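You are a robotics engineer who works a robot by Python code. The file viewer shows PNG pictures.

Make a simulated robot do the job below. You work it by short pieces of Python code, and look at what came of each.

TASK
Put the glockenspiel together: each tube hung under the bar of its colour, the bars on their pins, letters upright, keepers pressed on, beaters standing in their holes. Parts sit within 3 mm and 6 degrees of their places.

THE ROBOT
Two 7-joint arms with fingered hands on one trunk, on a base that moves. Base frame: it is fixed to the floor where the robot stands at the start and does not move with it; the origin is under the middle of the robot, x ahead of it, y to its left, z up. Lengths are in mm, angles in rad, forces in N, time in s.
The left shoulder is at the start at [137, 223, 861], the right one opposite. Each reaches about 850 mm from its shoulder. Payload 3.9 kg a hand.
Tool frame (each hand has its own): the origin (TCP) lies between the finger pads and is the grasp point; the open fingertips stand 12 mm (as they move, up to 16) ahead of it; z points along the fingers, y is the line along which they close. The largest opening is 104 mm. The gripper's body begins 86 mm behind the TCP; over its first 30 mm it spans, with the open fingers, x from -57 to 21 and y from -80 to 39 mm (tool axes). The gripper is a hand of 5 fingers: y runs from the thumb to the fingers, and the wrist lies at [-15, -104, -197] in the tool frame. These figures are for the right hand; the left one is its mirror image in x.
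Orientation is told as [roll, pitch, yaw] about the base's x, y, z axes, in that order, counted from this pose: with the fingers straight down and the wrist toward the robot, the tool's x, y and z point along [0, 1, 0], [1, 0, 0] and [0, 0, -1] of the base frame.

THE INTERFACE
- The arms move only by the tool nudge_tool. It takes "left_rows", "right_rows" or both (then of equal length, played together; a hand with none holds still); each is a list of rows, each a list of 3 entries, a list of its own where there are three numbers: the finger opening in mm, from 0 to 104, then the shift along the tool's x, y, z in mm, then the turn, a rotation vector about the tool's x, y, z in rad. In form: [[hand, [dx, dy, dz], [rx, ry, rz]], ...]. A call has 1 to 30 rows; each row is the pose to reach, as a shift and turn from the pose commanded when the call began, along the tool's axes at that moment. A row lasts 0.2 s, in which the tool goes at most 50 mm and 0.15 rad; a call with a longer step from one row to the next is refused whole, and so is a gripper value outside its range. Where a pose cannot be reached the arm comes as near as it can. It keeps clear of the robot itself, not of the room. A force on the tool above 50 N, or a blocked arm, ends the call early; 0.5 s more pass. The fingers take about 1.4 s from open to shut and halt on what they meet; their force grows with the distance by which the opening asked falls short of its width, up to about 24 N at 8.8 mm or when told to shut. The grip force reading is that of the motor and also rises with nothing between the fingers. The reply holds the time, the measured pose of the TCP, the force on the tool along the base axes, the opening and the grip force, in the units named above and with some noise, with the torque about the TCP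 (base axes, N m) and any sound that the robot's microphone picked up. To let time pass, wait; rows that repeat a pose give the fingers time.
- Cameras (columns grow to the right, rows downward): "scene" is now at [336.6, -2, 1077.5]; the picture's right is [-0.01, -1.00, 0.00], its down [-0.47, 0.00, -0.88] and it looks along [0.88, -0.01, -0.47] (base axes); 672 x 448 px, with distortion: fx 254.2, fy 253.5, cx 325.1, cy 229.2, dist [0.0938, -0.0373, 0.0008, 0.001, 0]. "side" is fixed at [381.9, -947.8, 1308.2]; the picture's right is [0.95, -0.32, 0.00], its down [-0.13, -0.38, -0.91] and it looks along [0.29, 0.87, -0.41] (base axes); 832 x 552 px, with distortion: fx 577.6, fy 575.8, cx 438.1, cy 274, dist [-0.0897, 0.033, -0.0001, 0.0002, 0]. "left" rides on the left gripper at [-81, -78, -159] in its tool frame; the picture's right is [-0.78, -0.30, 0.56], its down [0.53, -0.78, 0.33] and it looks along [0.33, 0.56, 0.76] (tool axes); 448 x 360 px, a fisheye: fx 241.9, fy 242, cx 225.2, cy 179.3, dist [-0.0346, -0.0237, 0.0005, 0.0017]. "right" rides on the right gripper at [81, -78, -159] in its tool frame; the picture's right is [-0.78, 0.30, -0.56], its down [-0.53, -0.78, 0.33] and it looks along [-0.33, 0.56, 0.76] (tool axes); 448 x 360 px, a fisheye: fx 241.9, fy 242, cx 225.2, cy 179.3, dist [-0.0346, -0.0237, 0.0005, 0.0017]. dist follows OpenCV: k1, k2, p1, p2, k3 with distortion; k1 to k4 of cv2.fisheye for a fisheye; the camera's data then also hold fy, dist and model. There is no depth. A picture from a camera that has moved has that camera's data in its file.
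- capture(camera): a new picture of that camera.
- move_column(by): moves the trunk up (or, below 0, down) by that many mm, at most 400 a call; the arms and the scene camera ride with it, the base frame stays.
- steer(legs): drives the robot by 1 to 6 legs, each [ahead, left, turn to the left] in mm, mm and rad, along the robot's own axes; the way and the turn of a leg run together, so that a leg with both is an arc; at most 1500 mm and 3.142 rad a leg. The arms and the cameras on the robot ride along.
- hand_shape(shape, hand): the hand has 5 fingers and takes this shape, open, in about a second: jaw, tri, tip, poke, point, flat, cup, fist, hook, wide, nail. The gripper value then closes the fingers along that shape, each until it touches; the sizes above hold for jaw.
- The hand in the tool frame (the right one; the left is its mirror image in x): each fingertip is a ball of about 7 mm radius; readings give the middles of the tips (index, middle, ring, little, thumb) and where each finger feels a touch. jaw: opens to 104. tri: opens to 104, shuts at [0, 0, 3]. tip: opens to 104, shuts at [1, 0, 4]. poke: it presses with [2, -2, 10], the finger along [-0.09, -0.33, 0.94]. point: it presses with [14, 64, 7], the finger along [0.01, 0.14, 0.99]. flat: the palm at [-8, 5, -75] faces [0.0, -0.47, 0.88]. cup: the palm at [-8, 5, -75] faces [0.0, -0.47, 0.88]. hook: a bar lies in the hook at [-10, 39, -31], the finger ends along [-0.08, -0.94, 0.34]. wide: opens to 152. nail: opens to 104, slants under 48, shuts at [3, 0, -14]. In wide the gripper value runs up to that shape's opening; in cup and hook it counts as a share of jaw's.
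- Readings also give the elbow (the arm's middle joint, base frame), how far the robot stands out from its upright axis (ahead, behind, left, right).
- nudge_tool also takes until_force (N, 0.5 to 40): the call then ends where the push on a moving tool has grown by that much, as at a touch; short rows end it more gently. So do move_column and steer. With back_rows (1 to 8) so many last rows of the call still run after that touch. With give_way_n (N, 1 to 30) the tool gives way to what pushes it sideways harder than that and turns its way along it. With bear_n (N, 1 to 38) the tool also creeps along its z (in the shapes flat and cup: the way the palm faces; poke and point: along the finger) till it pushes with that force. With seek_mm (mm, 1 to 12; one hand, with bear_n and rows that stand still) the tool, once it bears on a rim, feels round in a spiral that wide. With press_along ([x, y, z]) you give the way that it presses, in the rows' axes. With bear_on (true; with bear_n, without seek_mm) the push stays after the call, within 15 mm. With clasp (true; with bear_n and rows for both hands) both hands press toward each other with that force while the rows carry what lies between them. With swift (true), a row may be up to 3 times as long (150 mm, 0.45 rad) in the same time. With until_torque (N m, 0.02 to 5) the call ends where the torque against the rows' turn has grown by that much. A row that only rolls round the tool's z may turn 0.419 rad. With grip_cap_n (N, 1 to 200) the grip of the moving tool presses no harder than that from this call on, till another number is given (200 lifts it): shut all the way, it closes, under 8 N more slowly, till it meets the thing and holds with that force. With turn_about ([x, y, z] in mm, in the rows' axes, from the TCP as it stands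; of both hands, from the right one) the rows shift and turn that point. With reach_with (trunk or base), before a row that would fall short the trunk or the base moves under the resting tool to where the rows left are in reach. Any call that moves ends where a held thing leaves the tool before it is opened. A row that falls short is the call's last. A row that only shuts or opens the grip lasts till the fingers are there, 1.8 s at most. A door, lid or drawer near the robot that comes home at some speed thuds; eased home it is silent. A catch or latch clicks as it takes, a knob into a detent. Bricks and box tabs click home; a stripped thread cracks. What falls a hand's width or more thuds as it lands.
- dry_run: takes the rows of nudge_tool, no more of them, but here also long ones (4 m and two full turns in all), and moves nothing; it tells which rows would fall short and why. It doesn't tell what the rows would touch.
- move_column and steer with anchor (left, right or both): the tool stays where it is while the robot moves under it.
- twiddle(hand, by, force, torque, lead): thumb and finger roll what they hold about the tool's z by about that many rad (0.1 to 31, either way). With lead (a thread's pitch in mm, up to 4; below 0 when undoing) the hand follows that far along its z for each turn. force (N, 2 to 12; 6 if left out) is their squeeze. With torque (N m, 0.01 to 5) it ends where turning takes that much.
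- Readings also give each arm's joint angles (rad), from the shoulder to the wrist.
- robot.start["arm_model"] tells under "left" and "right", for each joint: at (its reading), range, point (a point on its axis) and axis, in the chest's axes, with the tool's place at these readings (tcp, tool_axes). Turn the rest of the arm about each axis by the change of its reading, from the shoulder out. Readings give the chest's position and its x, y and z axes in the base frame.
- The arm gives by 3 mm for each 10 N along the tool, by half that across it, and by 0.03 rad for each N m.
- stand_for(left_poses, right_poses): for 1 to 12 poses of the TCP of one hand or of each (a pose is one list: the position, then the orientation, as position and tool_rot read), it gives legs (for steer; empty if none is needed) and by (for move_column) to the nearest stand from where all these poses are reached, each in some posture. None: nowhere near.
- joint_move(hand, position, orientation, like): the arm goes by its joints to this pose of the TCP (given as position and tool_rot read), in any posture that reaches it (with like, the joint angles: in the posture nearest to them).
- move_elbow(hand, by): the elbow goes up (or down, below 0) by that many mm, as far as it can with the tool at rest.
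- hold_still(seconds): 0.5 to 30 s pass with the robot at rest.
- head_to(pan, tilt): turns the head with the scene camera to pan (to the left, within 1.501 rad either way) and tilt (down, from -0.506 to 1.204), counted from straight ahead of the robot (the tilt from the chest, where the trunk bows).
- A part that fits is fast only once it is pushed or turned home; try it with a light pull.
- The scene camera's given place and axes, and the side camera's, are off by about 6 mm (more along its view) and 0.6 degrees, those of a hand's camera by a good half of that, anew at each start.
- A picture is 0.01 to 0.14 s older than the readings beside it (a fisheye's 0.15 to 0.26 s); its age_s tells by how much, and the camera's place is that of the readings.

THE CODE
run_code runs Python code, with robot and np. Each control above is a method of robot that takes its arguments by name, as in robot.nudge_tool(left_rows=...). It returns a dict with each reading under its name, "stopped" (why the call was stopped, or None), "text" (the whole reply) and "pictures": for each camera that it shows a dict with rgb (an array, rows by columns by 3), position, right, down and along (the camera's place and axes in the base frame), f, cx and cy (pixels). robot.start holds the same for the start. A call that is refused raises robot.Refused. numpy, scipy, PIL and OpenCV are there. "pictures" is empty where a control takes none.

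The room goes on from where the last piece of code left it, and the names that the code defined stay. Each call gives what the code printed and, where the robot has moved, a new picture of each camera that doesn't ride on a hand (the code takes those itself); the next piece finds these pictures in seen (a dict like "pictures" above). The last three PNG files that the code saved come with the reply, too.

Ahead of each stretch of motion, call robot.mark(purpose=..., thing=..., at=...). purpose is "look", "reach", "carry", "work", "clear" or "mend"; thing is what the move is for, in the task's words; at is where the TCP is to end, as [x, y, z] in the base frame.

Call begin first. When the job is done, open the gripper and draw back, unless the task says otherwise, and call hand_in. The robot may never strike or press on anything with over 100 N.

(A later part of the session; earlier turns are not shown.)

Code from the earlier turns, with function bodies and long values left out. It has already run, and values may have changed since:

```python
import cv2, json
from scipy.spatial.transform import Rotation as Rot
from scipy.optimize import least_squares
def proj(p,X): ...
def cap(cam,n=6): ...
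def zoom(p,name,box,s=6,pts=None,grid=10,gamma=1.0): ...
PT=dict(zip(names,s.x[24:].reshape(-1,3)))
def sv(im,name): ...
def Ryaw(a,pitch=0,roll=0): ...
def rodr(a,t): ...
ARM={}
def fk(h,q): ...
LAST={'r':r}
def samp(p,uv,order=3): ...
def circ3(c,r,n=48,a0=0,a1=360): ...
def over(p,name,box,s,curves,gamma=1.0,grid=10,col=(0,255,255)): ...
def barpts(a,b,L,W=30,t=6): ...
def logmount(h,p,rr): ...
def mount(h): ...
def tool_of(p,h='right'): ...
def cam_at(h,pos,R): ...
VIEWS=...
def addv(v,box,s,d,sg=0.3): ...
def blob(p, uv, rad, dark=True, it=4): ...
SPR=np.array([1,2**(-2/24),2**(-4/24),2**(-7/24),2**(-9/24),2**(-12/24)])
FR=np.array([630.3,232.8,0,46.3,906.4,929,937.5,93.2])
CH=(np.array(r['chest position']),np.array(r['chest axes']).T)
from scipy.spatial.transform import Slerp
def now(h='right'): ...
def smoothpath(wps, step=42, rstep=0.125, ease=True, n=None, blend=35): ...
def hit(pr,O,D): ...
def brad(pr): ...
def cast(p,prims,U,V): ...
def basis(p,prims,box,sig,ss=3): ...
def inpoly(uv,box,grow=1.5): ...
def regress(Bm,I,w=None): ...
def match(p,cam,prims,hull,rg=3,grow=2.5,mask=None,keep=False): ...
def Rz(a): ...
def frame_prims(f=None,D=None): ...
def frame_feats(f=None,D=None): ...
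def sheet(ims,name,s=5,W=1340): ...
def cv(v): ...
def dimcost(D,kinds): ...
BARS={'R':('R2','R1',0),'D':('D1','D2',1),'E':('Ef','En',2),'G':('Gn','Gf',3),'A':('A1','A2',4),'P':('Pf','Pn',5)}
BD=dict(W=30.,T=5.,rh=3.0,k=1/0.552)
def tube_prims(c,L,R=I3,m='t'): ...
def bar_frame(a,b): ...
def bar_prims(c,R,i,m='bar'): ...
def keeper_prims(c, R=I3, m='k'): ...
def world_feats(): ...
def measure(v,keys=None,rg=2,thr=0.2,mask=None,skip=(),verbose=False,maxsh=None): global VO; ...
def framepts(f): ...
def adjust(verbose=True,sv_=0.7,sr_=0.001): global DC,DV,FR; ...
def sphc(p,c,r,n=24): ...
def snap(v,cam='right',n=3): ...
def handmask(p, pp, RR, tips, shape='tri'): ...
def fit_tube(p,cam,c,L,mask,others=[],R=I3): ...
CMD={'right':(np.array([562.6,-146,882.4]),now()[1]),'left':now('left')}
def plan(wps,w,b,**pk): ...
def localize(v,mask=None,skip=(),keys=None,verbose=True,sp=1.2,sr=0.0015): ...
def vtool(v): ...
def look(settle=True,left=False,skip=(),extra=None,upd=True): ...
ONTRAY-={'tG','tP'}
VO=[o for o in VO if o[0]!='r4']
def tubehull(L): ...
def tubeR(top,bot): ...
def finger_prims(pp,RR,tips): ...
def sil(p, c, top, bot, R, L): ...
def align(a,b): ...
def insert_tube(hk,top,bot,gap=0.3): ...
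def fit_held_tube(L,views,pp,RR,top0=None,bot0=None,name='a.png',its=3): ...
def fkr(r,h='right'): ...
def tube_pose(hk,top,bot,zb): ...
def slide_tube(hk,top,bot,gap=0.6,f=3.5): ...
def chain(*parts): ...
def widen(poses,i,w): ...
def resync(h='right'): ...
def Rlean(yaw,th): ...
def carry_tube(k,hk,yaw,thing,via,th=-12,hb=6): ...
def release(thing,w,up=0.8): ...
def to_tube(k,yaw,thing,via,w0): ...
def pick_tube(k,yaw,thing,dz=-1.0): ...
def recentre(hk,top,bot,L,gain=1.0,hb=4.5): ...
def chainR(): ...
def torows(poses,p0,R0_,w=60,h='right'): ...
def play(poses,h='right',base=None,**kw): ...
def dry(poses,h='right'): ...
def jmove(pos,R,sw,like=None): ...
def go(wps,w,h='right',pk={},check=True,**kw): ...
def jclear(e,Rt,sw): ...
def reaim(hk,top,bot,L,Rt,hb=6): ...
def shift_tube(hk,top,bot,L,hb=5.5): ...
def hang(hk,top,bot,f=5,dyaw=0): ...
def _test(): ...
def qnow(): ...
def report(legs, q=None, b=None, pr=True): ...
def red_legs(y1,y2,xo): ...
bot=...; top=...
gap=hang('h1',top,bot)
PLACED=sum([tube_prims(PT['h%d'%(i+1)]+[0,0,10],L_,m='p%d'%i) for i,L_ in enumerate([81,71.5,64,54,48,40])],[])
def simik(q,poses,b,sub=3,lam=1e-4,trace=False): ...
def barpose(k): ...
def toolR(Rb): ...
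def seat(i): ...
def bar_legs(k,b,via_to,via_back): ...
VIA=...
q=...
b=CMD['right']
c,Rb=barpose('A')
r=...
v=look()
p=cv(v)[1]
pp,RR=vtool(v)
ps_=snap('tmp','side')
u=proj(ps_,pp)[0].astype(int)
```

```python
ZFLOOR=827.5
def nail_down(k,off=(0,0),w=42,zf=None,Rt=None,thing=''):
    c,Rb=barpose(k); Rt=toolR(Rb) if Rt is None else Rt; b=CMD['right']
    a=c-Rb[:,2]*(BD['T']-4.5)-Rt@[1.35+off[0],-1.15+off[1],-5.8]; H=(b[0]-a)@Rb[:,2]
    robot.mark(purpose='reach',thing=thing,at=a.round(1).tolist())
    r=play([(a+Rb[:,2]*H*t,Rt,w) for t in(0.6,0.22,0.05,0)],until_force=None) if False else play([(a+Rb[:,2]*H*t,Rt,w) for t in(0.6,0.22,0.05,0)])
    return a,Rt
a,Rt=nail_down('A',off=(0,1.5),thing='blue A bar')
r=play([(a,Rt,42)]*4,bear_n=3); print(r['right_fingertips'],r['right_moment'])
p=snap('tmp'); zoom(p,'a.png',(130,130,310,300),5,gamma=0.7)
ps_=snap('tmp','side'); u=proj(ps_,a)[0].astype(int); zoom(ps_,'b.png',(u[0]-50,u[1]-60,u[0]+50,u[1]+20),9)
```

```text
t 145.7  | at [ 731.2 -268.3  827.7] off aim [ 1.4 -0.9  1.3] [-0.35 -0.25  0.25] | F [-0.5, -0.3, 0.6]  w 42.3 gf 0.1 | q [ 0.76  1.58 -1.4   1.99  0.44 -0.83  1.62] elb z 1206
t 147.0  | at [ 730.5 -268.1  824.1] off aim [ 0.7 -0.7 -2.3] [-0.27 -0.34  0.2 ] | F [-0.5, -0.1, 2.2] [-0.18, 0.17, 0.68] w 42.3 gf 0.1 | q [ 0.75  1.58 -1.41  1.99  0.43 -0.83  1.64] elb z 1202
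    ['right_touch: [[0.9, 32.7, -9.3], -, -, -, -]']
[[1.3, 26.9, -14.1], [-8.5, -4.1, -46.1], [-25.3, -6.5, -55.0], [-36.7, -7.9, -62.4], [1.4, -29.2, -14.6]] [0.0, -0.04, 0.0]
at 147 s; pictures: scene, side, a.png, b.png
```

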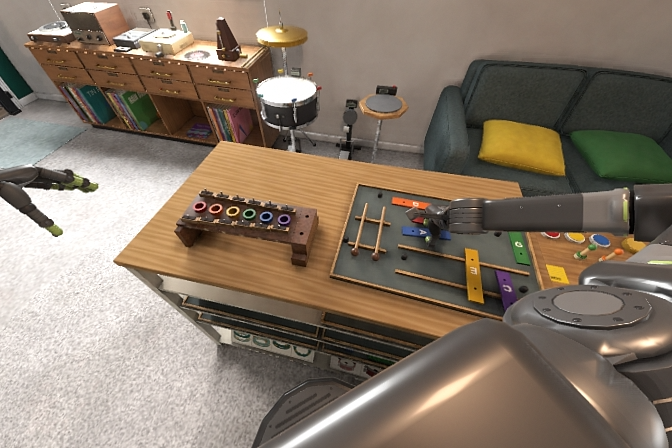

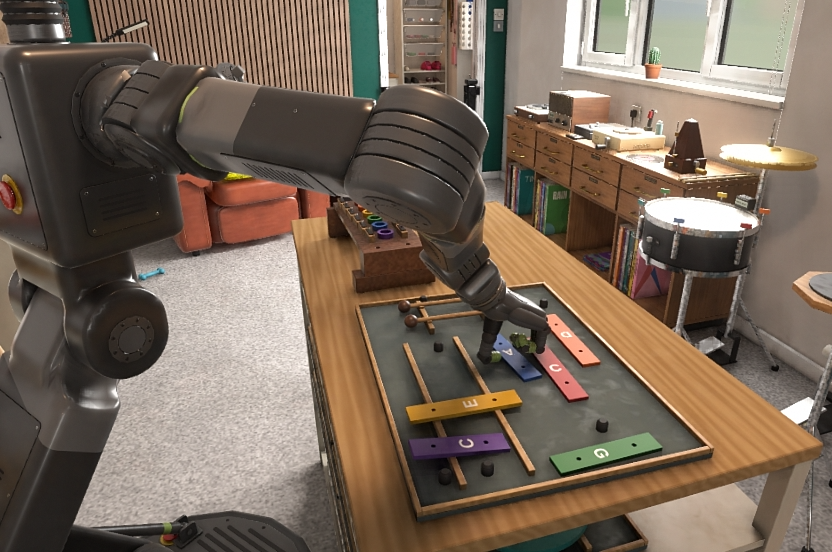

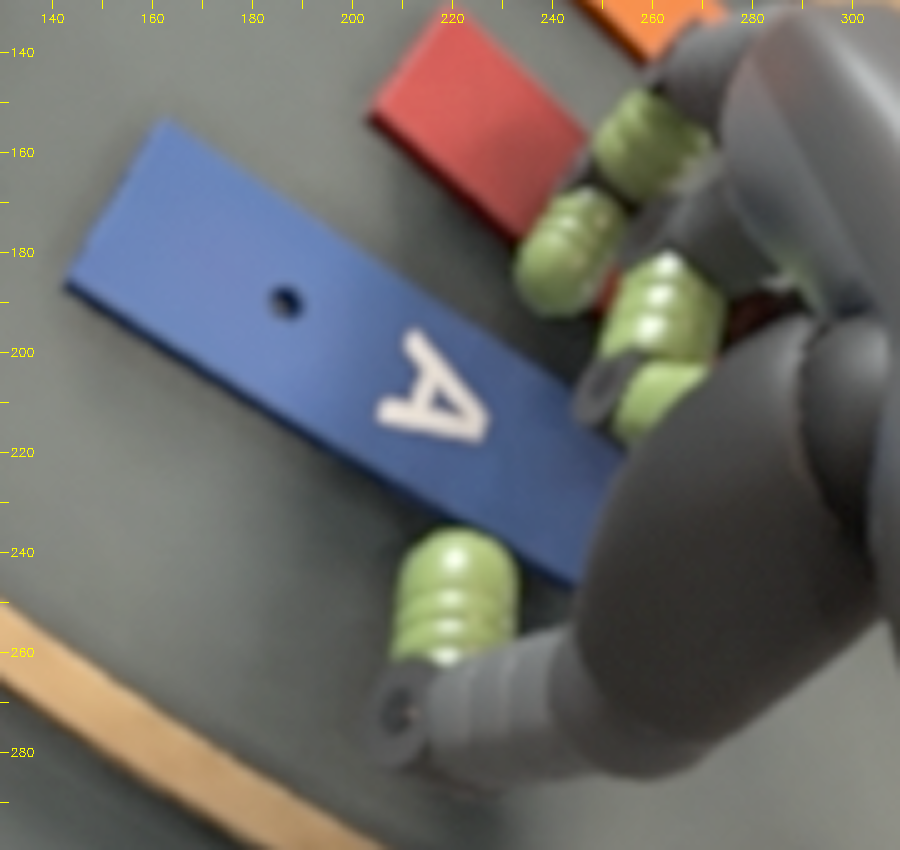

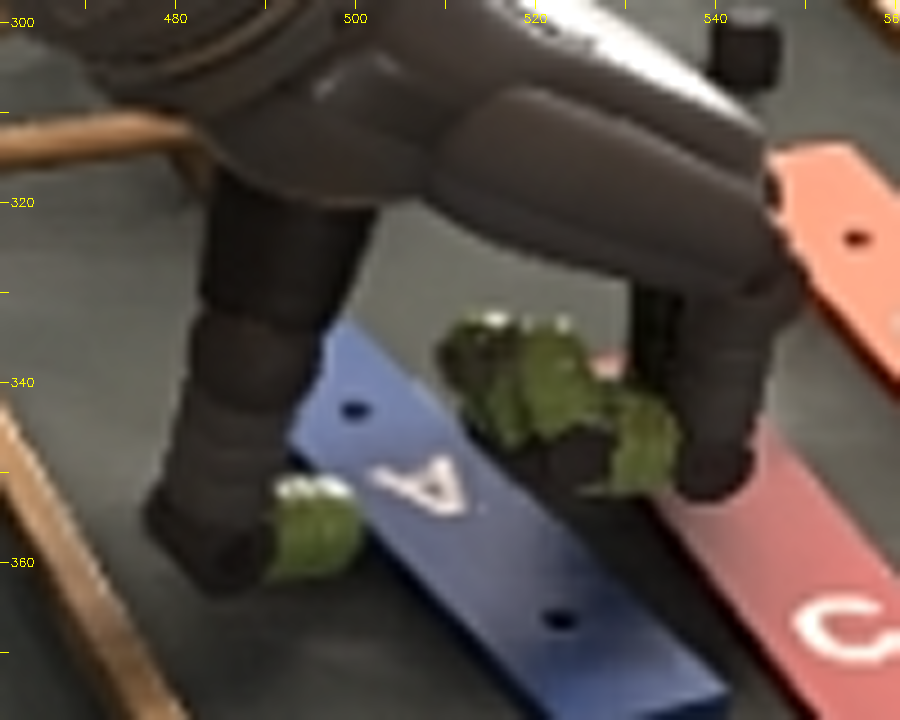

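```python
b=CMD['right']; a=b[0]+b[1]@[0,-1,0]
r=play([(a,b[1],36)]*2); 
b=CMD['right']
r=play([(b[0],b[1],36)]*5,bear_n=3); print(r['right_fingertips'],r['right_moment'])
p=snap('tmp'); zoom(p,'a.png',(130,130,310,300),5,gamma=0.7)
```

```text
t 147.9  | at [ 729.7 -268.7  823.4] off aim [ 0.2 -0.5 -0.6] [-0.02  0.14  0.06] | F [-0.7, -0.4, 0.3]  w 35.4 gf 0.1 | q [ 0.75  1.58 -1.41  1.99  0.43 -0.83  1.64] elb z 1202
t 149.2  | at [ 729.6 -267.7  823.3] off aim [ 0.1  0.4 -0.7] [-0.02 -0.11  0.03] | F [-0.2, 0.1, 3.2] [0.0, 0.27, 2.65] w 36.1 gf 0.1 | q [ 0.75  1.57 -1.41  1.99  0.42 -0.83  1.65] elb z 1202
    ['right_touch: [[1.4, 33.8, -9.8], -, -, -, -]']
[[2.3, 24.7, -14.5], [-9.1, -4.0, -46.6], [-24.4, -7.2, -56.2], [-35.9, -7.8, -61.7], [1.5, -26.0, -15.8]] [0.01, -0.08, 0.04]
at 149 s; pictures: scene, side, a.png
```

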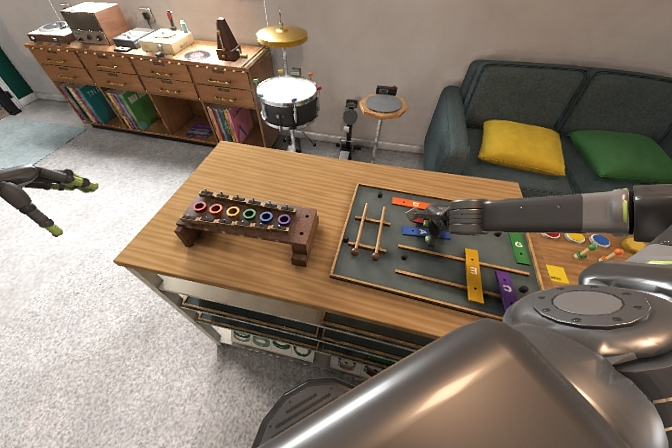

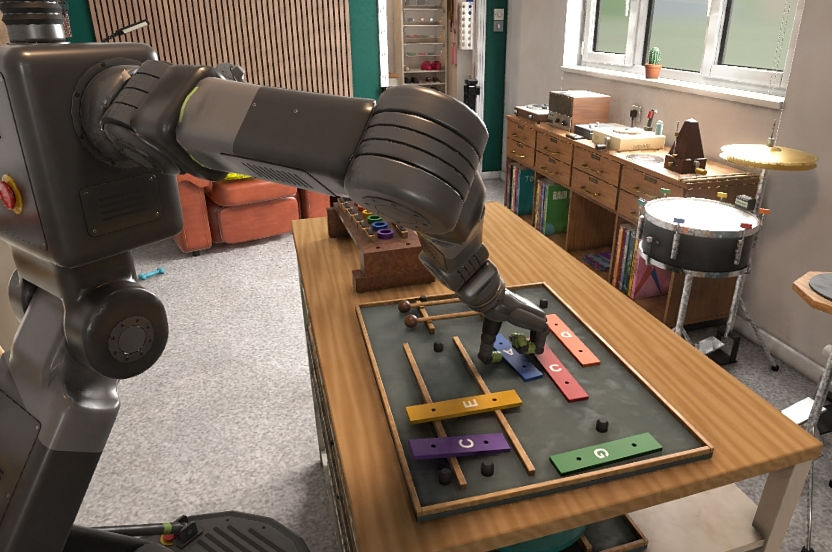

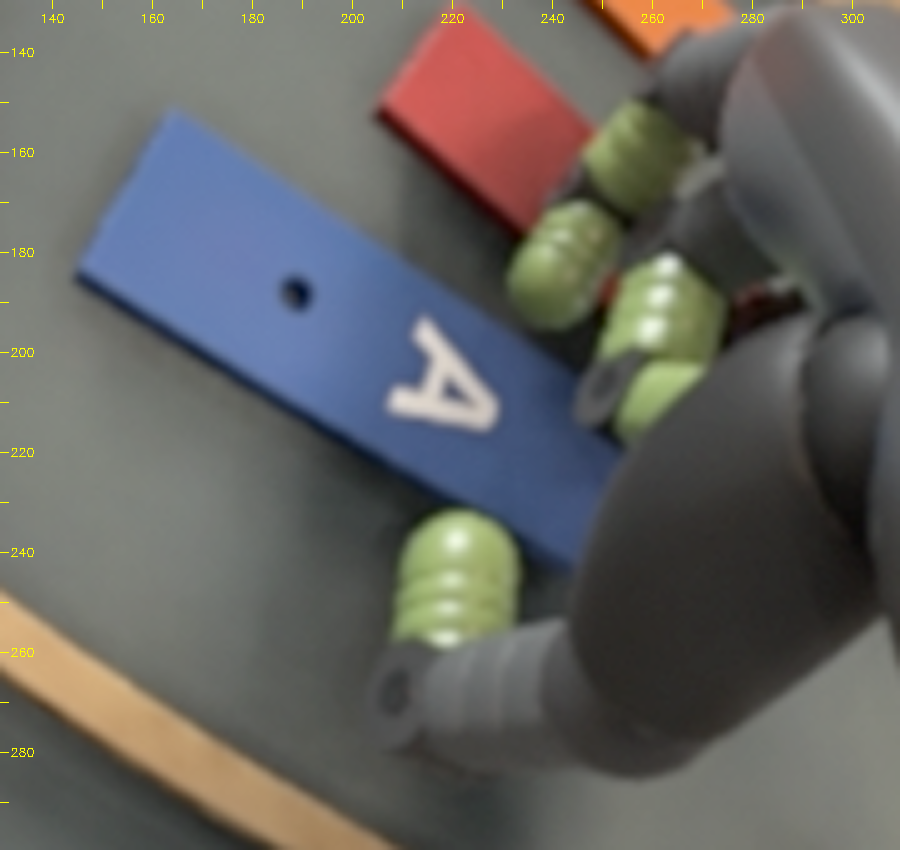

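```python
b=CMD['right']
r=play([(b[0],b[1],0)]*3,bear_n=3,grip_cap_n=10); print(r['right_fingertips'],r['right_moment'])
b=CMD['right']; robot.mark(purpose='carry',thing='blue A bar',at=(seat(4)[0]).round(1).tolist())
r=play([(b[0]+[0,0,z],b[1],0) for z in(4,10,18)]); print(r['right_fingertips'],r['right_moment'])
v=look(skip=('A1','A2')); print(LAST['r']['right_mean force'])
p=cv(v)[1]; zoom(p,'a.png',(130,130,310,300),5,gamma=0.7)
ps_=snap('tmp','side'); u=proj(ps_,a)[0].astype(int); zoom(ps_,'b.png',(u[0]-50,u[1]-60,u[0]+50,u[1]+30),9)
```

```text
t 151.0  | at [ 729.8 -268.8  824. ] off aim [ 0.2 -1.   0.6] [-0.06  0.29 -0.02] | F [1.8, 0.0, 4.3] [0.15, -0.43, 3.84] w 24.7 gf 10.3 | q [ 0.75  1.57 -1.41  1.98  0.43 -0.83  1.64] elb z 1202
    ['right_touch: [[-1.1, 13.3, -7.7], -, -, -, [-1.3, -15.9, -8.0]]']
[[1.8, 18.6, -14.1], [-9.5, -3.8, -56.2], [-25.2, -5.9, -61.7], [-36.1, -6.5, -67.2], [1.7, -21.1, -14.5]] [-0.04, 0.04, 0.04]
t 152.1  | at [ 730.4 -268.5  839.5] off aim [ 0.6  0.3 -2.4] [-0.01 -0.06 -0.06] | F [0.3, 0.0, -0.4]  w 23.4 gf 10.0 | q [ 0.76  1.61 -1.39  2.02  0.48 -0.85  1.6 ] elb z 1207
    ['right_touch: [[-2.3, 15.7, -8.5], -, -, -, [-0.7, -16.1, -7.0]]']
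[[2.0, 19.2, -13.3], [-9.6, -3.2, -58.0], [-25.5, -4.4, -64.9], [-36.1, -5.1, -69.9], [2.6, -21.2, -15.3]] [0.01, -0.03, -0.01]
r25 right 4 feats, med 0.13 px shift [ 0.  -0.7  0.1] [0.03 0.01 0.07]
tool seen [ 730.41 -267.91  838.78] minus cmd [ 0.58  0.88 -3.19] [ 0.05 -0.09 -0.09]
[-0.09, -0.4, -0.7]
at 153 s; pictures: scene, side, a.png, b.png
```

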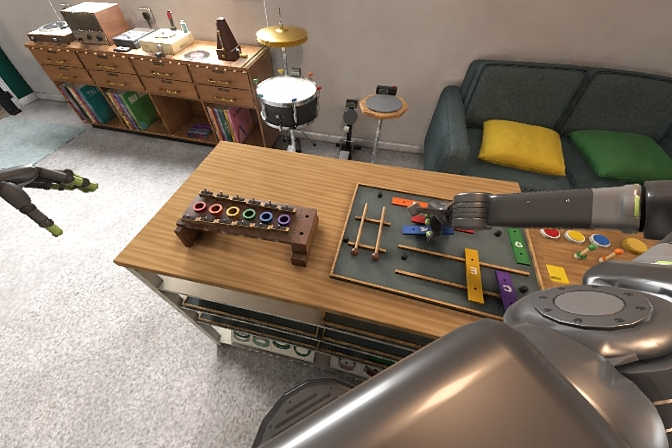

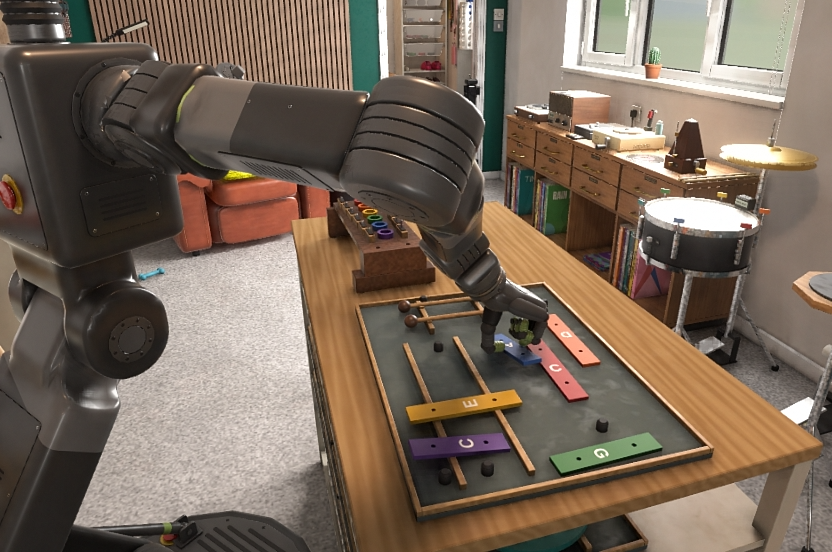

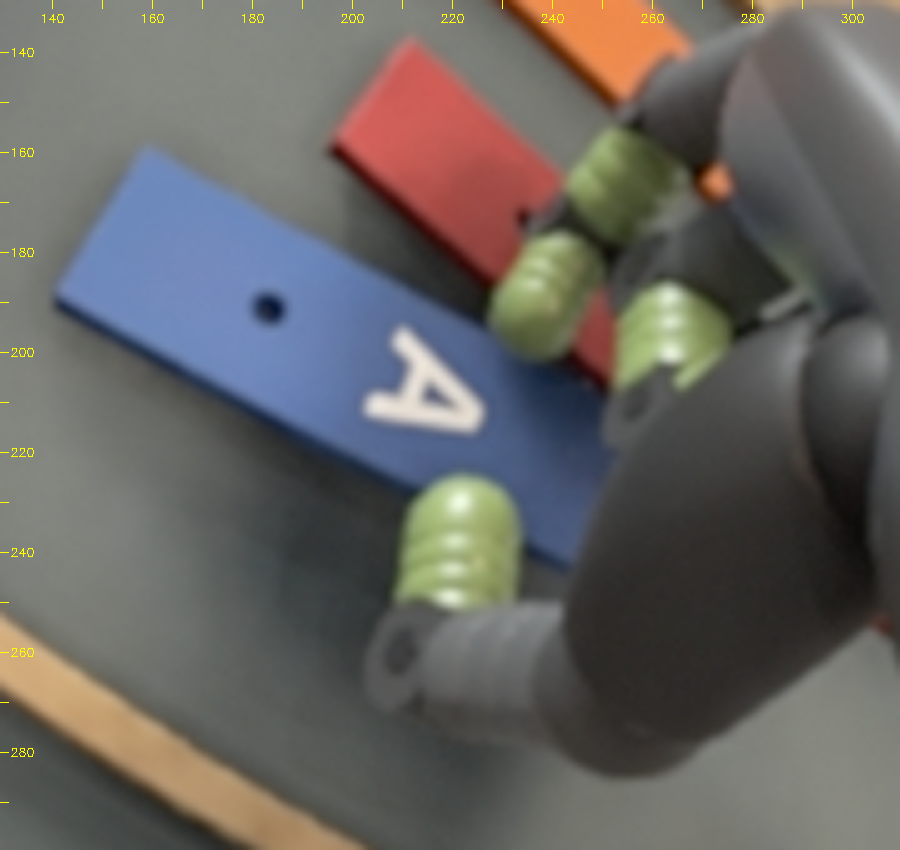

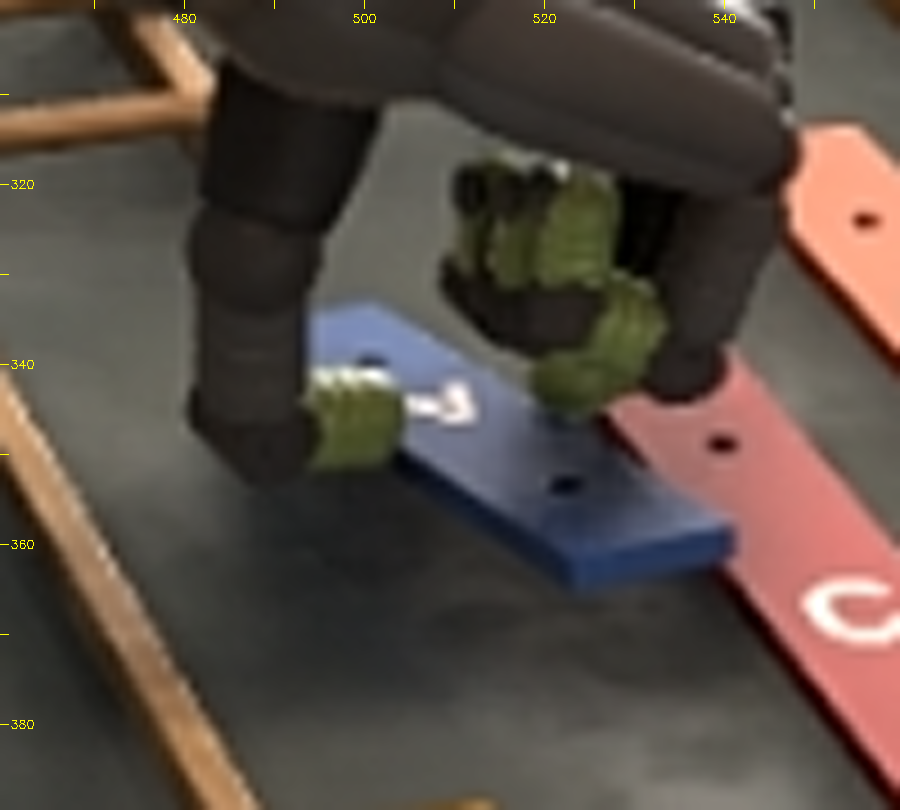

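```python
from scipy.signal import find_peaks
def nailmask(p,pp,RR,tips):
    M=np.zeros((360,448),np.uint8); uv=np.round(proj(p,np.array([pp+RR@t for t in np.array(tips)]))).astype(int); T=lambda a:tuple(int(x) for x in a)
    cv2.line(M,T(uv[0]),(258,163),1,26); cv2.line(M,(258,163),(280,140),1,32); cv2.line(M,(263,190),(258,212),1,30)
    cv2.line(M,T(uv[4]),T(uv[4]+[-4,28]),1,31); cv2.line(M,T(uv[4]+[-8,26]),(262,268),1,36)
    cv2.fillPoly(M,[np.array([(270,128),(310,126),(448,205),(448,360),(335,360),(335,305),(303,260),(268,290),(240,285),(241,240),(250,210),(250,175)])],1)
    return M>0
_hm=handmask
def handmask(p,pp,RR,tips): return nailmask(p,pp,RR,tips) if LAST['r']['right_shape']=='nail' else _hm(p,pp,RR,tips)
def hand_hulls(pp,RR):
    B=lambda xs,ys,zs:np.array([pp+RR@[x,y,z] for x in xs for y in ys for z in zs])
    return [B((-8,11),(10,50),(-60,-6)),B((-9,12),(-55,-12),(-60,-5)),B((-45,0),(-12,62),(-90,-28)),B((-58,24),(-70,62),(-135,-58)),B((-50,30),(-150,-30),(-240,-110)),B((55,105),(-105,-55),(-190,-135))]
def viewmask(v,pp,RR):
    c,p=cv(v); H,W=p['rgb'].shape[:2]
    if c=='right': return handmask(p,pp,RR,LAST['r']['right_fingertips'])
    M=np.zeros((H,W),bool)
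    for hull in hand_hulls(pp,RR): M|=inpoly(np.clip(proj(p,hull),-3000,3000),np.array([0,0,W,H]),1)
    if c!='left':
        pts=fk('right',qnow())[2]@CH[1].T+CH[0]
        for a_,b_ in((pts[1],pts[3]),(pts[3],pts[5])):
            for t in np.linspace(0,1,9):
                x=a_+(b_-a_)*t
                if (x-p['position'])@p['along']>120: M|=inpoly(np.clip(proj(p,sphc(p,x,62,12)),-3000,3000),np.array([0,0,W,H]),1)
    return M
def bar_outline(i,n=26):
    Lh=FR[7]*SPR[i]*BD['k']/2; W=BD['W']/2; X=[];N=[]
    for s in(-1,1):
        for x in np.linspace(-Lh+4,Lh-4,n): X.append([x,s*W,0]);N.append([0,s,0])
        for y in np.linspace(-W+4,W-4,7): X.append([s*Lh,y,0]);N.append([s,0,0])
    return np.array(X),np.array(N,float)
def inner_edge(p,uv,n,rg,thr=9):
    ts=np.arange(-rg-.5,rg+.51,0.1); S=samp(p,uv[:,None,:]+ts[None,:,None]*n[:,None,:]); g=np.linalg.norm(S[:,10:]-S[:,:-10],axis=2); tt=ts[5:-5]; o=np.zeros(len(uv)); ok=np.zeros(len(uv),bool)
    for j in range(len(uv)):
        pk=find_peaks(g[j],height=max(thr,0.33*g[j].max()))[0]
        if len(pk): o[j]=tt[pk[0]]; ok[j]=True
    return o,ok
def fit_bar(i,views,masks,c,Rb,rgs=(5,3,2,1.5,1.5),prior=None,name='a.png',holes=True,verbose=True):
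    Xo,No=bar_outline(i); s_=FR[7]*SPR[i]/2; c=c.copy(); c0,R0_=c.copy(),Rb.copy()
    for rg in rgs:
        ob=[];hb=[]
        for v,M in zip(views,masks):
            cam,p=cv(v); H,W=M.shape; X=c+Xo@Rb.T; uv=proj(p,X); t=proj(p,X+np.cross([0,0,1],No)@Rb.T)-uv; n=np.stack([-t[:,1],t[:,0]],1); n/=np.linalg.norm(n,axis=1)[:,None]
            n*=np.sign(((proj(p,X+No@Rb.T)-uv)*n).sum(1))[:,None]; ins=(uv[:,0]>6)&(uv[:,0]<W-7)&(uv[:,1]>6)&(uv[:,1]<H-7); iu=np.clip(np.round(uv).astype(int),0,[W-1,H-1]); ins&=~M[iu[:,1],iu[:,0]]
            if not ins.any(): continue
            o,ok=inner_edge(p,uv[ins],n[ins],rg if cam=='right' else max(1.3,rg*.55)); ob.append((p,Xo[ins][ok],(uv[ins]+n[ins]*o[:,None])[ok],n[ins][ok],0.45))
            if holes and rg<=3:
                for sg in(-1,1):
                    a=c+Rb@[sg*s_,0,0]; u=proj(p,a)[0]
                    if not(8<u[0]<W-8 and 8<u[1]<H-8) or M[int(u[1]),int(u[0])]: continue
                    m=match(p,cam,bar_prims(c,Rb,i),a+circ3([0,0,0],4,12)@Rb.T,rg=1,grow=1.5)
                    if m and m[1]<0.15 and np.abs(m[0]).max()<2.5: hb.append((p,np.array([sg*s_,0,0]),u+m[0],0.15 if cam=='right' else 0.2,v,sg))
        def f(x,split=False):
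            R2=Rb@Rot.from_rotvec(x[3:]).as_matrix(); c2=c+x[:3]
            out=[((proj(p,c2+X@R2.T)-E)*n).sum(1)/s for p,X,E,n,s in ob]+[(proj(p,c2+R2@X)[0]-u)/s for p,X,u,s,_,_ in hb]
            pr=[(c2-c0)/8,Rot.from_matrix(R0_.T@R2).as_rotvec()/0.2]+([prior(c2,R2)] if prior else [])
            return out if split else np.concatenate(out+pr)
        s=least_squares(f,np.zeros(6),loss='cauchy',f_scale=1.5,x_scale=[1,1,1,.02,.02,.02]); fin=f(s.x,True); c=c+s.x[:3]; Rb=Rb@Rot.from_rotvec(s.x[3:]).as_matrix()
    if verbose:
        sd=np.sqrt(np.diag(np.linalg.inv(s.jac.T@s.jac)))
        print('bar',c,'roll,pitch,yaw',Rot.from_matrix(Rb).as_euler('xyz',degrees=True),'sd',sd[:3].round(2),np.degrees(sd[3:]).round(2),'edges',[(len(e),round(float(np.median(np.abs(e)))*.45,2)) for e in fin[:len(ob)]],'holes',[(h_[4],h_[5],(e*h_[3]).round(1).tolist()) for h_,e in zip(hb,fin[len(ob):])])
    if name:
        cur=[c+Xo@Rb.T]+[c+(circ3([sg*s_,0,0],BD['rh'],10))@Rb.T for sg in(-1,1)]; out=[]
        for v in views:
            cam,p=cv(v); uv=proj(p,cur[0]); H,W=p['rgb'].shape[:2]; hw=85 if cam=='right' else 42; u=np.clip(proj(p,c)[0].astype(int)-([20,5] if cam=='right' else 0),hw,[W-hw,H-hw])
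            out.append(cv2.resize(over(p,None,(u[0]-hw,u[1]-hw,u[0]+hw,u[1]+hw),340//hw,cur,gamma=0.8,grid=0),(670,670) if len(views)<3 else (450,450),interpolation=cv2.INTER_AREA))
        sv(np.hstack(out),name)
    return c,Rb
def bar_in_tool(c,Rb,pp,RR):
    Rl=toolR(np.eye(3))@(RR.T@Rb); return RR.T@(c-pp),Rot.from_matrix(Rl).as_euler('xyz',degrees=True)
pp,RR=vtool(v); VIEWS['dA']=('side',cap('side',3))
c0=pp+RR@[3,-1.2,-9.5]; Rb0=toolR(RR)@Rot.from_euler('y',-8,degrees=True).as_matrix()
vs=[v,'dA']; ms=[viewmask(x,pp,RR) for x in vs]; ms[1][:]=False
for hull in hand_hulls(pp,RR)[:3]: ms[1]|=inpoly(proj(cv('dA')[1],hull),np.array([0,0,832,552]),0.5)
cA,RA=fit_bar(4,vs,ms,c0,Rb0); print(bar_in_tool(cA,RA,pp,RR))
```

```text
bar [ 729.89 -265.37  846.84] roll,pitch,yaw [ -0.54 -12.68 -88.21] sd [0.25 0.1  0.4 ] [0.55 0.41 0.25] edges [(32, 0.11), (23, 0.11)] holes [('r25', -1, [0.1, 0.1]), ('dA', 1, [0.1, 0.1])]
(array([ 2.49, -0.32, -8.09]), array([ -0.8 , -12.15,  -1.9 ]))
at 153 s; pictures: a.png
```

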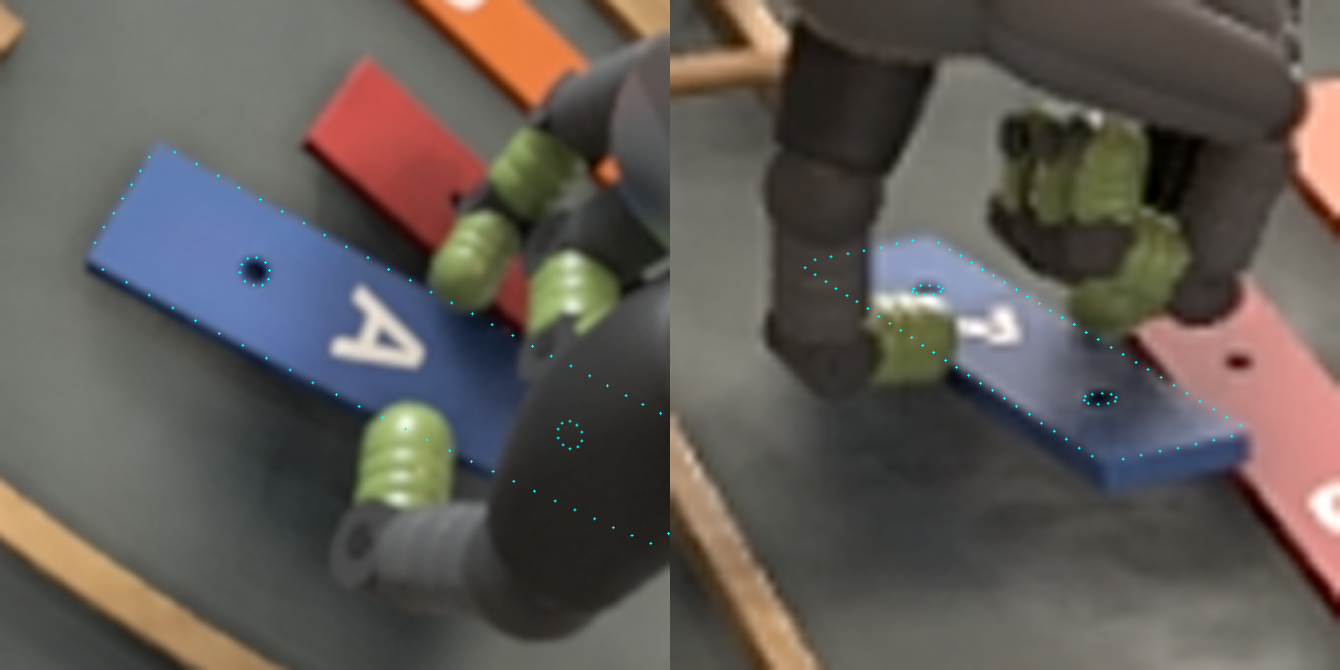

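```python
b=CMD['right']; a=np.r_[b[0][:2]+[-10,-0.5],824.5]; robot.mark(purpose='mend',thing='blue A bar',at=a.round(1).tolist())
r=play([(b[0]+(a-b[0])*np.array([t,t,u]),b[1],0) for t,u in((0.4,0.2),(0.9,0.55),(1,0.85),(1,1))]+[(a,b[1],40)]+[(a+[0,0,z],b[1],40) for z in(8,24,36)])
r=robot.hand_shape(shape='tri',hand='right'); LAST['r']=r
b=CMD['right']; r=play([(b[0],b[1],42)]*2); print(r['right_fingertips'])
v=look(skip=('A1','A2')); pp,RR=vtool(v); VIEWS['dA']=('side',cap('side',3))
def flat(c2,R2): return np.r_[(c2[2]-832.55)/0.3,R2[2,:2]/0.004]
vs=[v]; ms=[viewmask(x,pp,RR) for x in vs]
cA,RA=fit_bar(4,vs,ms,np.array([720,-266,832.5]),barpose('A')[1],rgs=(8,5,3,2,1.5),prior=flat)
```

```text
t 155.6  | at [ 720.  -269.6  861.9] off aim [-0.4 -1.2  1.4] [-0.06  0.04  0.13] | F [-0.9, 0.0, 0.0]  w 41.6 gf 0.1 | q [ 0.77  1.66 -1.35  2.09  0.52 -0.88  1.58] elb z 1225
t 158.3  | at [ 720.  -269.6  861.6] off aim [-0.4 -1.2  1.1] [-0.06  0.05  0.14] | F [0.5, 0.5, 0.5] [-0.1, -0.11, 0.27] w 43.3 gf 0.0 | q [ 0.77  1.66 -1.36  2.09  0.52 -0.87  1.58] elb z 1226
[[9.0, 28.5, 2.4], [-8.7, 27.3, 3.7], [-24.7, -7.2, -55.9], [-36.2, -8.9, -62.2], [-0.3, -30.9, 3.5]]
r26 right 5 feats, med 0.07 px shift [-0.2  0.3  1.8] [ 0.02 -0.04  0.17]
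tool seen [ 719.47 -268.54  862.24] minus cmd [-0.94 -0.12  1.74] [0.07 0.01 0.04]
bar [ 718.48 -265.46  833.06] roll,pitch,yaw [  0.07  -0.07 -86.14] sd [0.27 0.14 0.49] [0.23 0.23 0.19] edges [(42, 0.09)] holes [('r26', -1, [0.1, -0.1]), ('r26', 1, [-0.1, -1.2])]
at 159 s; pictures: scene, side, a.png
```

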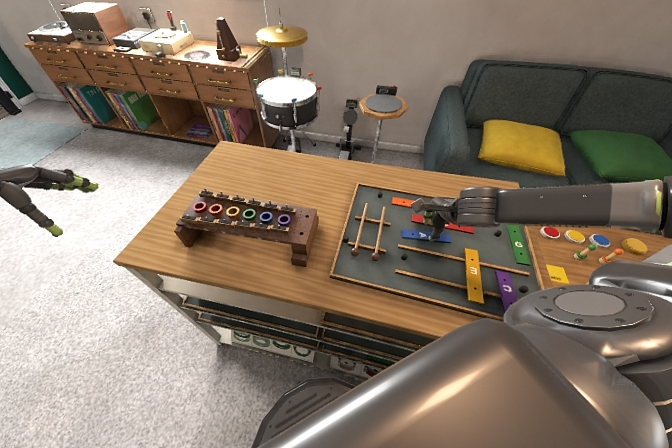

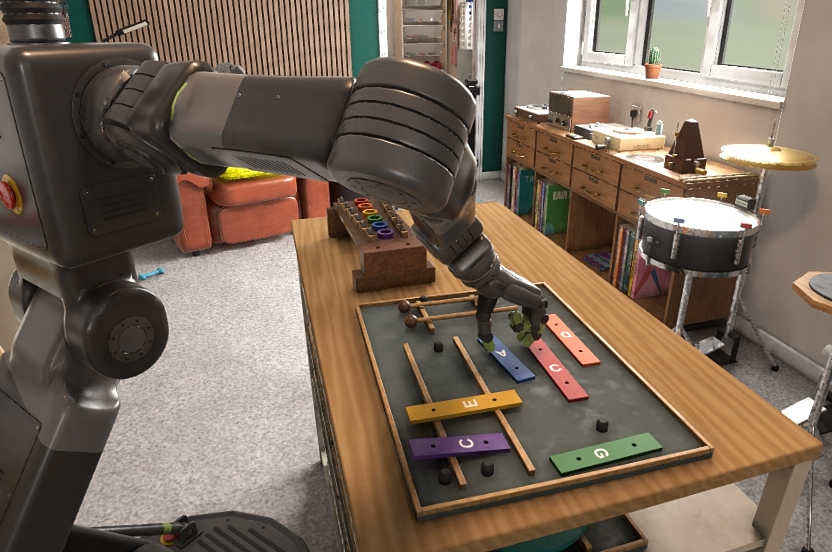

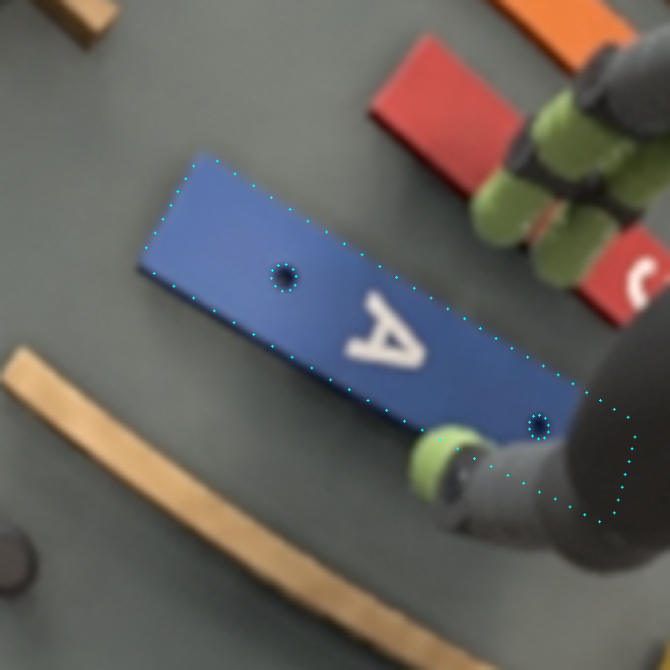

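```python
def setbar(k,c,Rb):
    global VO
    k1,k2,i=BARS[k]; s=FR[7]*SPR[i]/2; PT[k1]=c-Rb[:,0]*s; PT[k2]=c+Rb[:,0]*s; VO=[o for o in VO if o[1] not in(k1,k2)]
setbar('A',cA-[0,0,0.4],RA)
def Rx(d): return rodr(np.array([1.,0,0]),np.radians(d))
def grip_flat(k,thing,w=42,roll=2.0,off=(0,0),cap_=8,press=3):
    c,Rb=barpose(k); Rt=toolR(Rb)@Rx(roll); b=CMD['right']
    a=c+[0,0,-BD['T']+10.9+2.5]-toolR(Rb)@[off[0],-1+off[1],0]; H=b[0][2]-a[2]
    robot.mark(purpose='reach',thing=thing,at=(a-[0,0,2.5]).round(1).tolist())
    play([(a+[0,0,H*t],Rt,w) for t in(0.55,0.18,0)])
    r=play([(a,Rt,w)]*4,bear_n=press); print(r['right_fingertips'])
    b=CMD['right']; r=play([(b[0],b[1],0)]*3,bear_n=press,grip_cap_n=cap_); print(r['right_fingertips']); return r
r=grip_flat('A','blue A bar')
b=CMD['right']; robot.mark(purpose='carry',thing='blue A bar',at=(seat(4)[0]).round(1).tolist())
r=play([(b[0]+[0,0,z],b[1],0) for z in(4,10,18)]); print(r['right_fingertips'])
ONTRAY.discard('A')
v=look(); print(LAST['r']['right_mean force']); pp,RR=vtool(v); VIEWS['dA']=('side',cap('side',3))
def sidemask(v,pp,RR):
    M=np.zeros((552,832),bool)
    for hull in hand_hulls(pp+RR@[0,0,16],RR)[:3]: M|=inpoly(proj(cv(v)[1],hull),np.array([0,0,832,552]),0.5)
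    return M
cA,RA=fit_bar(4,[v,'dA'],[viewmask(v,pp,RR),sidemask('dA',pp,RR)],pp+RR@[0,-1,6],toolR(RR@Rx(-2))); print(bar_in_tool(cA,RA,pp,RR))
```

```text
t 160.3  | at [ 720.4 -266.2  839.8] off aim [ 0.9 -0.8 -1.2] [ 0.21 -0.04  0.06] | F [-0.5, 0.5, 1.9]  w 42.7 gf 0.0 | q [ 0.75  1.61 -1.36  2.03  0.53 -0.84  1.57] elb z 1211
    ['right_touch: [[12.7, 29.0, 12.0], [-12.8, 25.5, 12.1], -, -, -]']
t 161.2  | at [ 719.7 -266.4  839.2] off aim [ 0.3 -1.  -1.9] [ 0.14 -0.13  0.  ] | F [0.5, 0.3, 2.5] [0.16, 0.88, 3.01] w 42.7 gf 0.1 | q [ 0.75  1.62 -1.37  2.03  0.53 -0.84  1.58] elb z 1211
    ['right_touch: [[13.0, 29.2, 11.6], [-12.4, 26.2, 11.9], -, -, -]']
[[9.0, 28.3, 4.0], [-8.7, 27.3, 3.7], [-24.7, -7.2, -55.9], [-36.2, -8.9, -62.2], [-0.1, -29.1, 3.3]]
t 163.0  | at [ 720.8 -266.1  842.1] off aim [1.  0.3 2.9] [0.03 0.06 0.07] | F [0.7, -0.8, 6.0] [0.66, -0.09, 4.0] w 23.5 gf 5.2 | q [ 0.75  1.62 -1.36  2.03  0.54 -0.84  1.57] elb z 1211
    ['right_touch: [[8.8, 11.8, 7.6], [-9.1, 13.3, 7.7], -, -, [-0.9, -17.2, 8.1]]']
[[8.5, 17.6, 4.6], [-9.1, 15.6, 4.0], [-25.2, -7.1, -59.7], [-36.1, -8.5, -66.4], [0.2, -17.2, 2.0]]
t 164.1  | at [ 720.  -266.7  857.2] off aim [-0.8 -0.7 -3. ] [-0.01  0.09 -0.07] | F [-0.2, 0.0, -1.3]  w 20.9 gf 7.7 | q [ 0.76  1.65 -1.34  2.06  0.59 -0.86  1.53] elb z 1222
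    ['right_touch: [-, [-6.0, 14.0, 11.2], -, -, [-4.9, -16.0, 10.7]]']
[[8.1, 11.6, 2.0], [-9.2, 17.1, 3.8], [-24.8, -4.8, -63.9], [-37.0, -6.2, -69.1], [-0.5, -15.0, 1.5]]
r27 right 4 feats, med 0.03 px shift [1.8 0.1 1. ] [0.06 0.01 0.04]
tool seen [ 721.46 -265.91  856.72] minus cmd [ 0.71  0.17 -3.41] [ 0.05 -0.   -0.09]
[0.24, 0.21, -0.67]
bar [ 720.54 -266.3   844.93] roll,pitch,yaw [ -4.75  -9.13 -85.38] sd [0.24 0.12 0.43] [0.56 0.43 0.27] edges [(30, 0.13), (28, 0.1)] holes [('r27', -1, [-0.1, 0.6]), ('dA', 1, [-0.2, -0.0])]
(array([-0.36, -0.56, 11.81]), array([-2.82, -9.3 ,  0.46]))
at 165 s; pictures: scene, side, a.png
```

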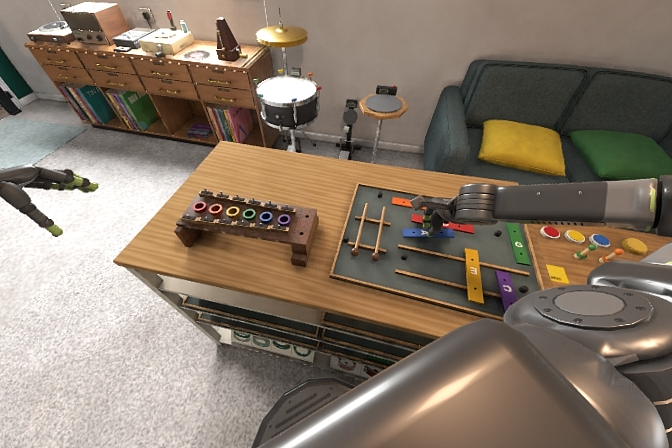

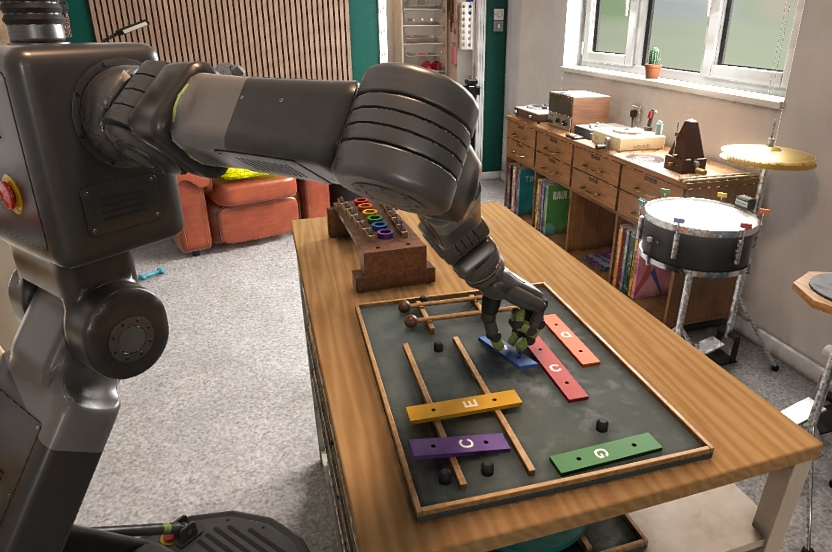

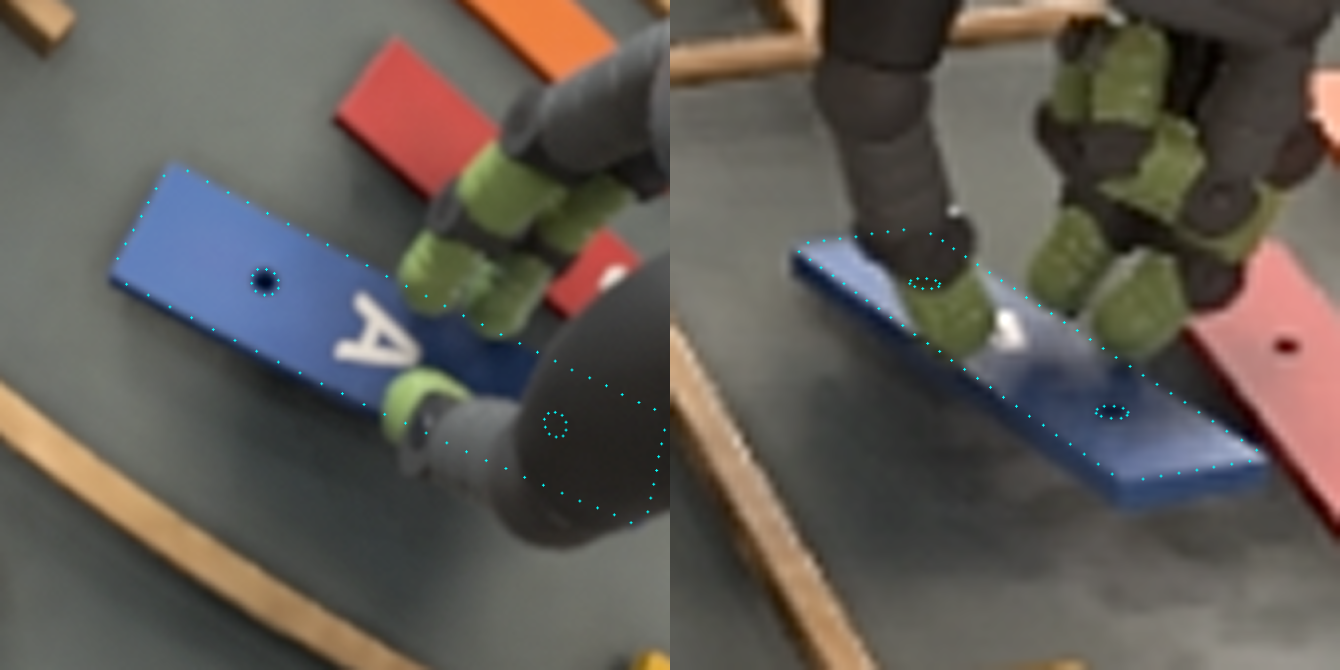

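```python
b=CMD['right']; a=np.r_[b[0][:2]+[0.5,0],843.5]; robot.mark(purpose='mend',thing='blue A bar',at=a.round(1).tolist())
r=play([(b[0]+(a-b[0])*t,b[1],0) for t in(0.35,0.75,1)]+[(a,b[1],40)]+[(a+[0,0,z],b[1]@Rx(-2*z/18),40) for z in(7,18)])
r=robot.hand_shape(shape='nail',hand='right'); LAST['r']=r
b=CMD['right']; r=play([(b[0]-[0,0,z],b[1],37) for z in(2,6,10,12,12)]); print(r['right_fingertips'])
v=look(); pp,RR=vtool(v); VIEWS['dA']=('side',cap('side',3))
cA,RA=fit_bar(4,[v],[viewmask(v,pp,RR)],np.array([721,-266,832.5]),barpose('A')[1],rgs=(8,5,3,2,1.5),prior=flat)
ps_=cv('dA')[1]; u=proj(ps_,pp)[0].astype(int)
g=[np.array([pp+RR@[1.5,y,z] for y in range(-70,71,5)]) for z in(-7,-17)]
over(ps_,'b.png',(u[0]-45,u[1]-45,u[0]+45,u[1]+25),12,g,gamma=0.6)
```

```text
t 166.8  | at [ 722.4 -266.   862. ] off aim [ 0.5 -0.1  0.5] [-0.2   0.19  0.07] | F [0.7, 0.8, 0.4]  w 40.3 gf 0.1 | q [ 0.76  1.65 -1.34  2.08  0.54 -0.87  1.57] elb z 1222
t 169.3  | at [ 721.6 -265.2  850.3] off aim [-0.4  0.7  0.8] [-0.21  0.26  0.07] | F [0.4, -0.6, -0.2]  w 37.5 gf 0.1 | q [ 0.74  1.63 -1.35  2.06  0.5  -0.86  1.6 ] elb z 1217
[[1.8, 22.9, -15.0], [-9.0, -3.9, -50.3], [-25.2, -6.1, -57.2], [-36.1, -6.6, -63.9], [1.6, -25.5, -15.8]]
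r28 right 4 feats, med 0.11 px shift [-0.6  1.3  0.3] [ 0.01 -0.02 -0.01]
tool seen [ 721.29 -263.4   850.32] minus cmd [-0.67  2.51  0.82] [-0.18  0.26  0.09]
bar [ 724.84 -265.87  832.72] roll,pitch,yaw [  0.1    0.02 -83.86] sd [0.2  0.13 0.34] [0.24 0.23 0.2 ] edges [(41, 0.1)] holes [('r28', -1, [0.0, -0.3])]
at 170 s; pictures: scene, side, a.png, b.png
```

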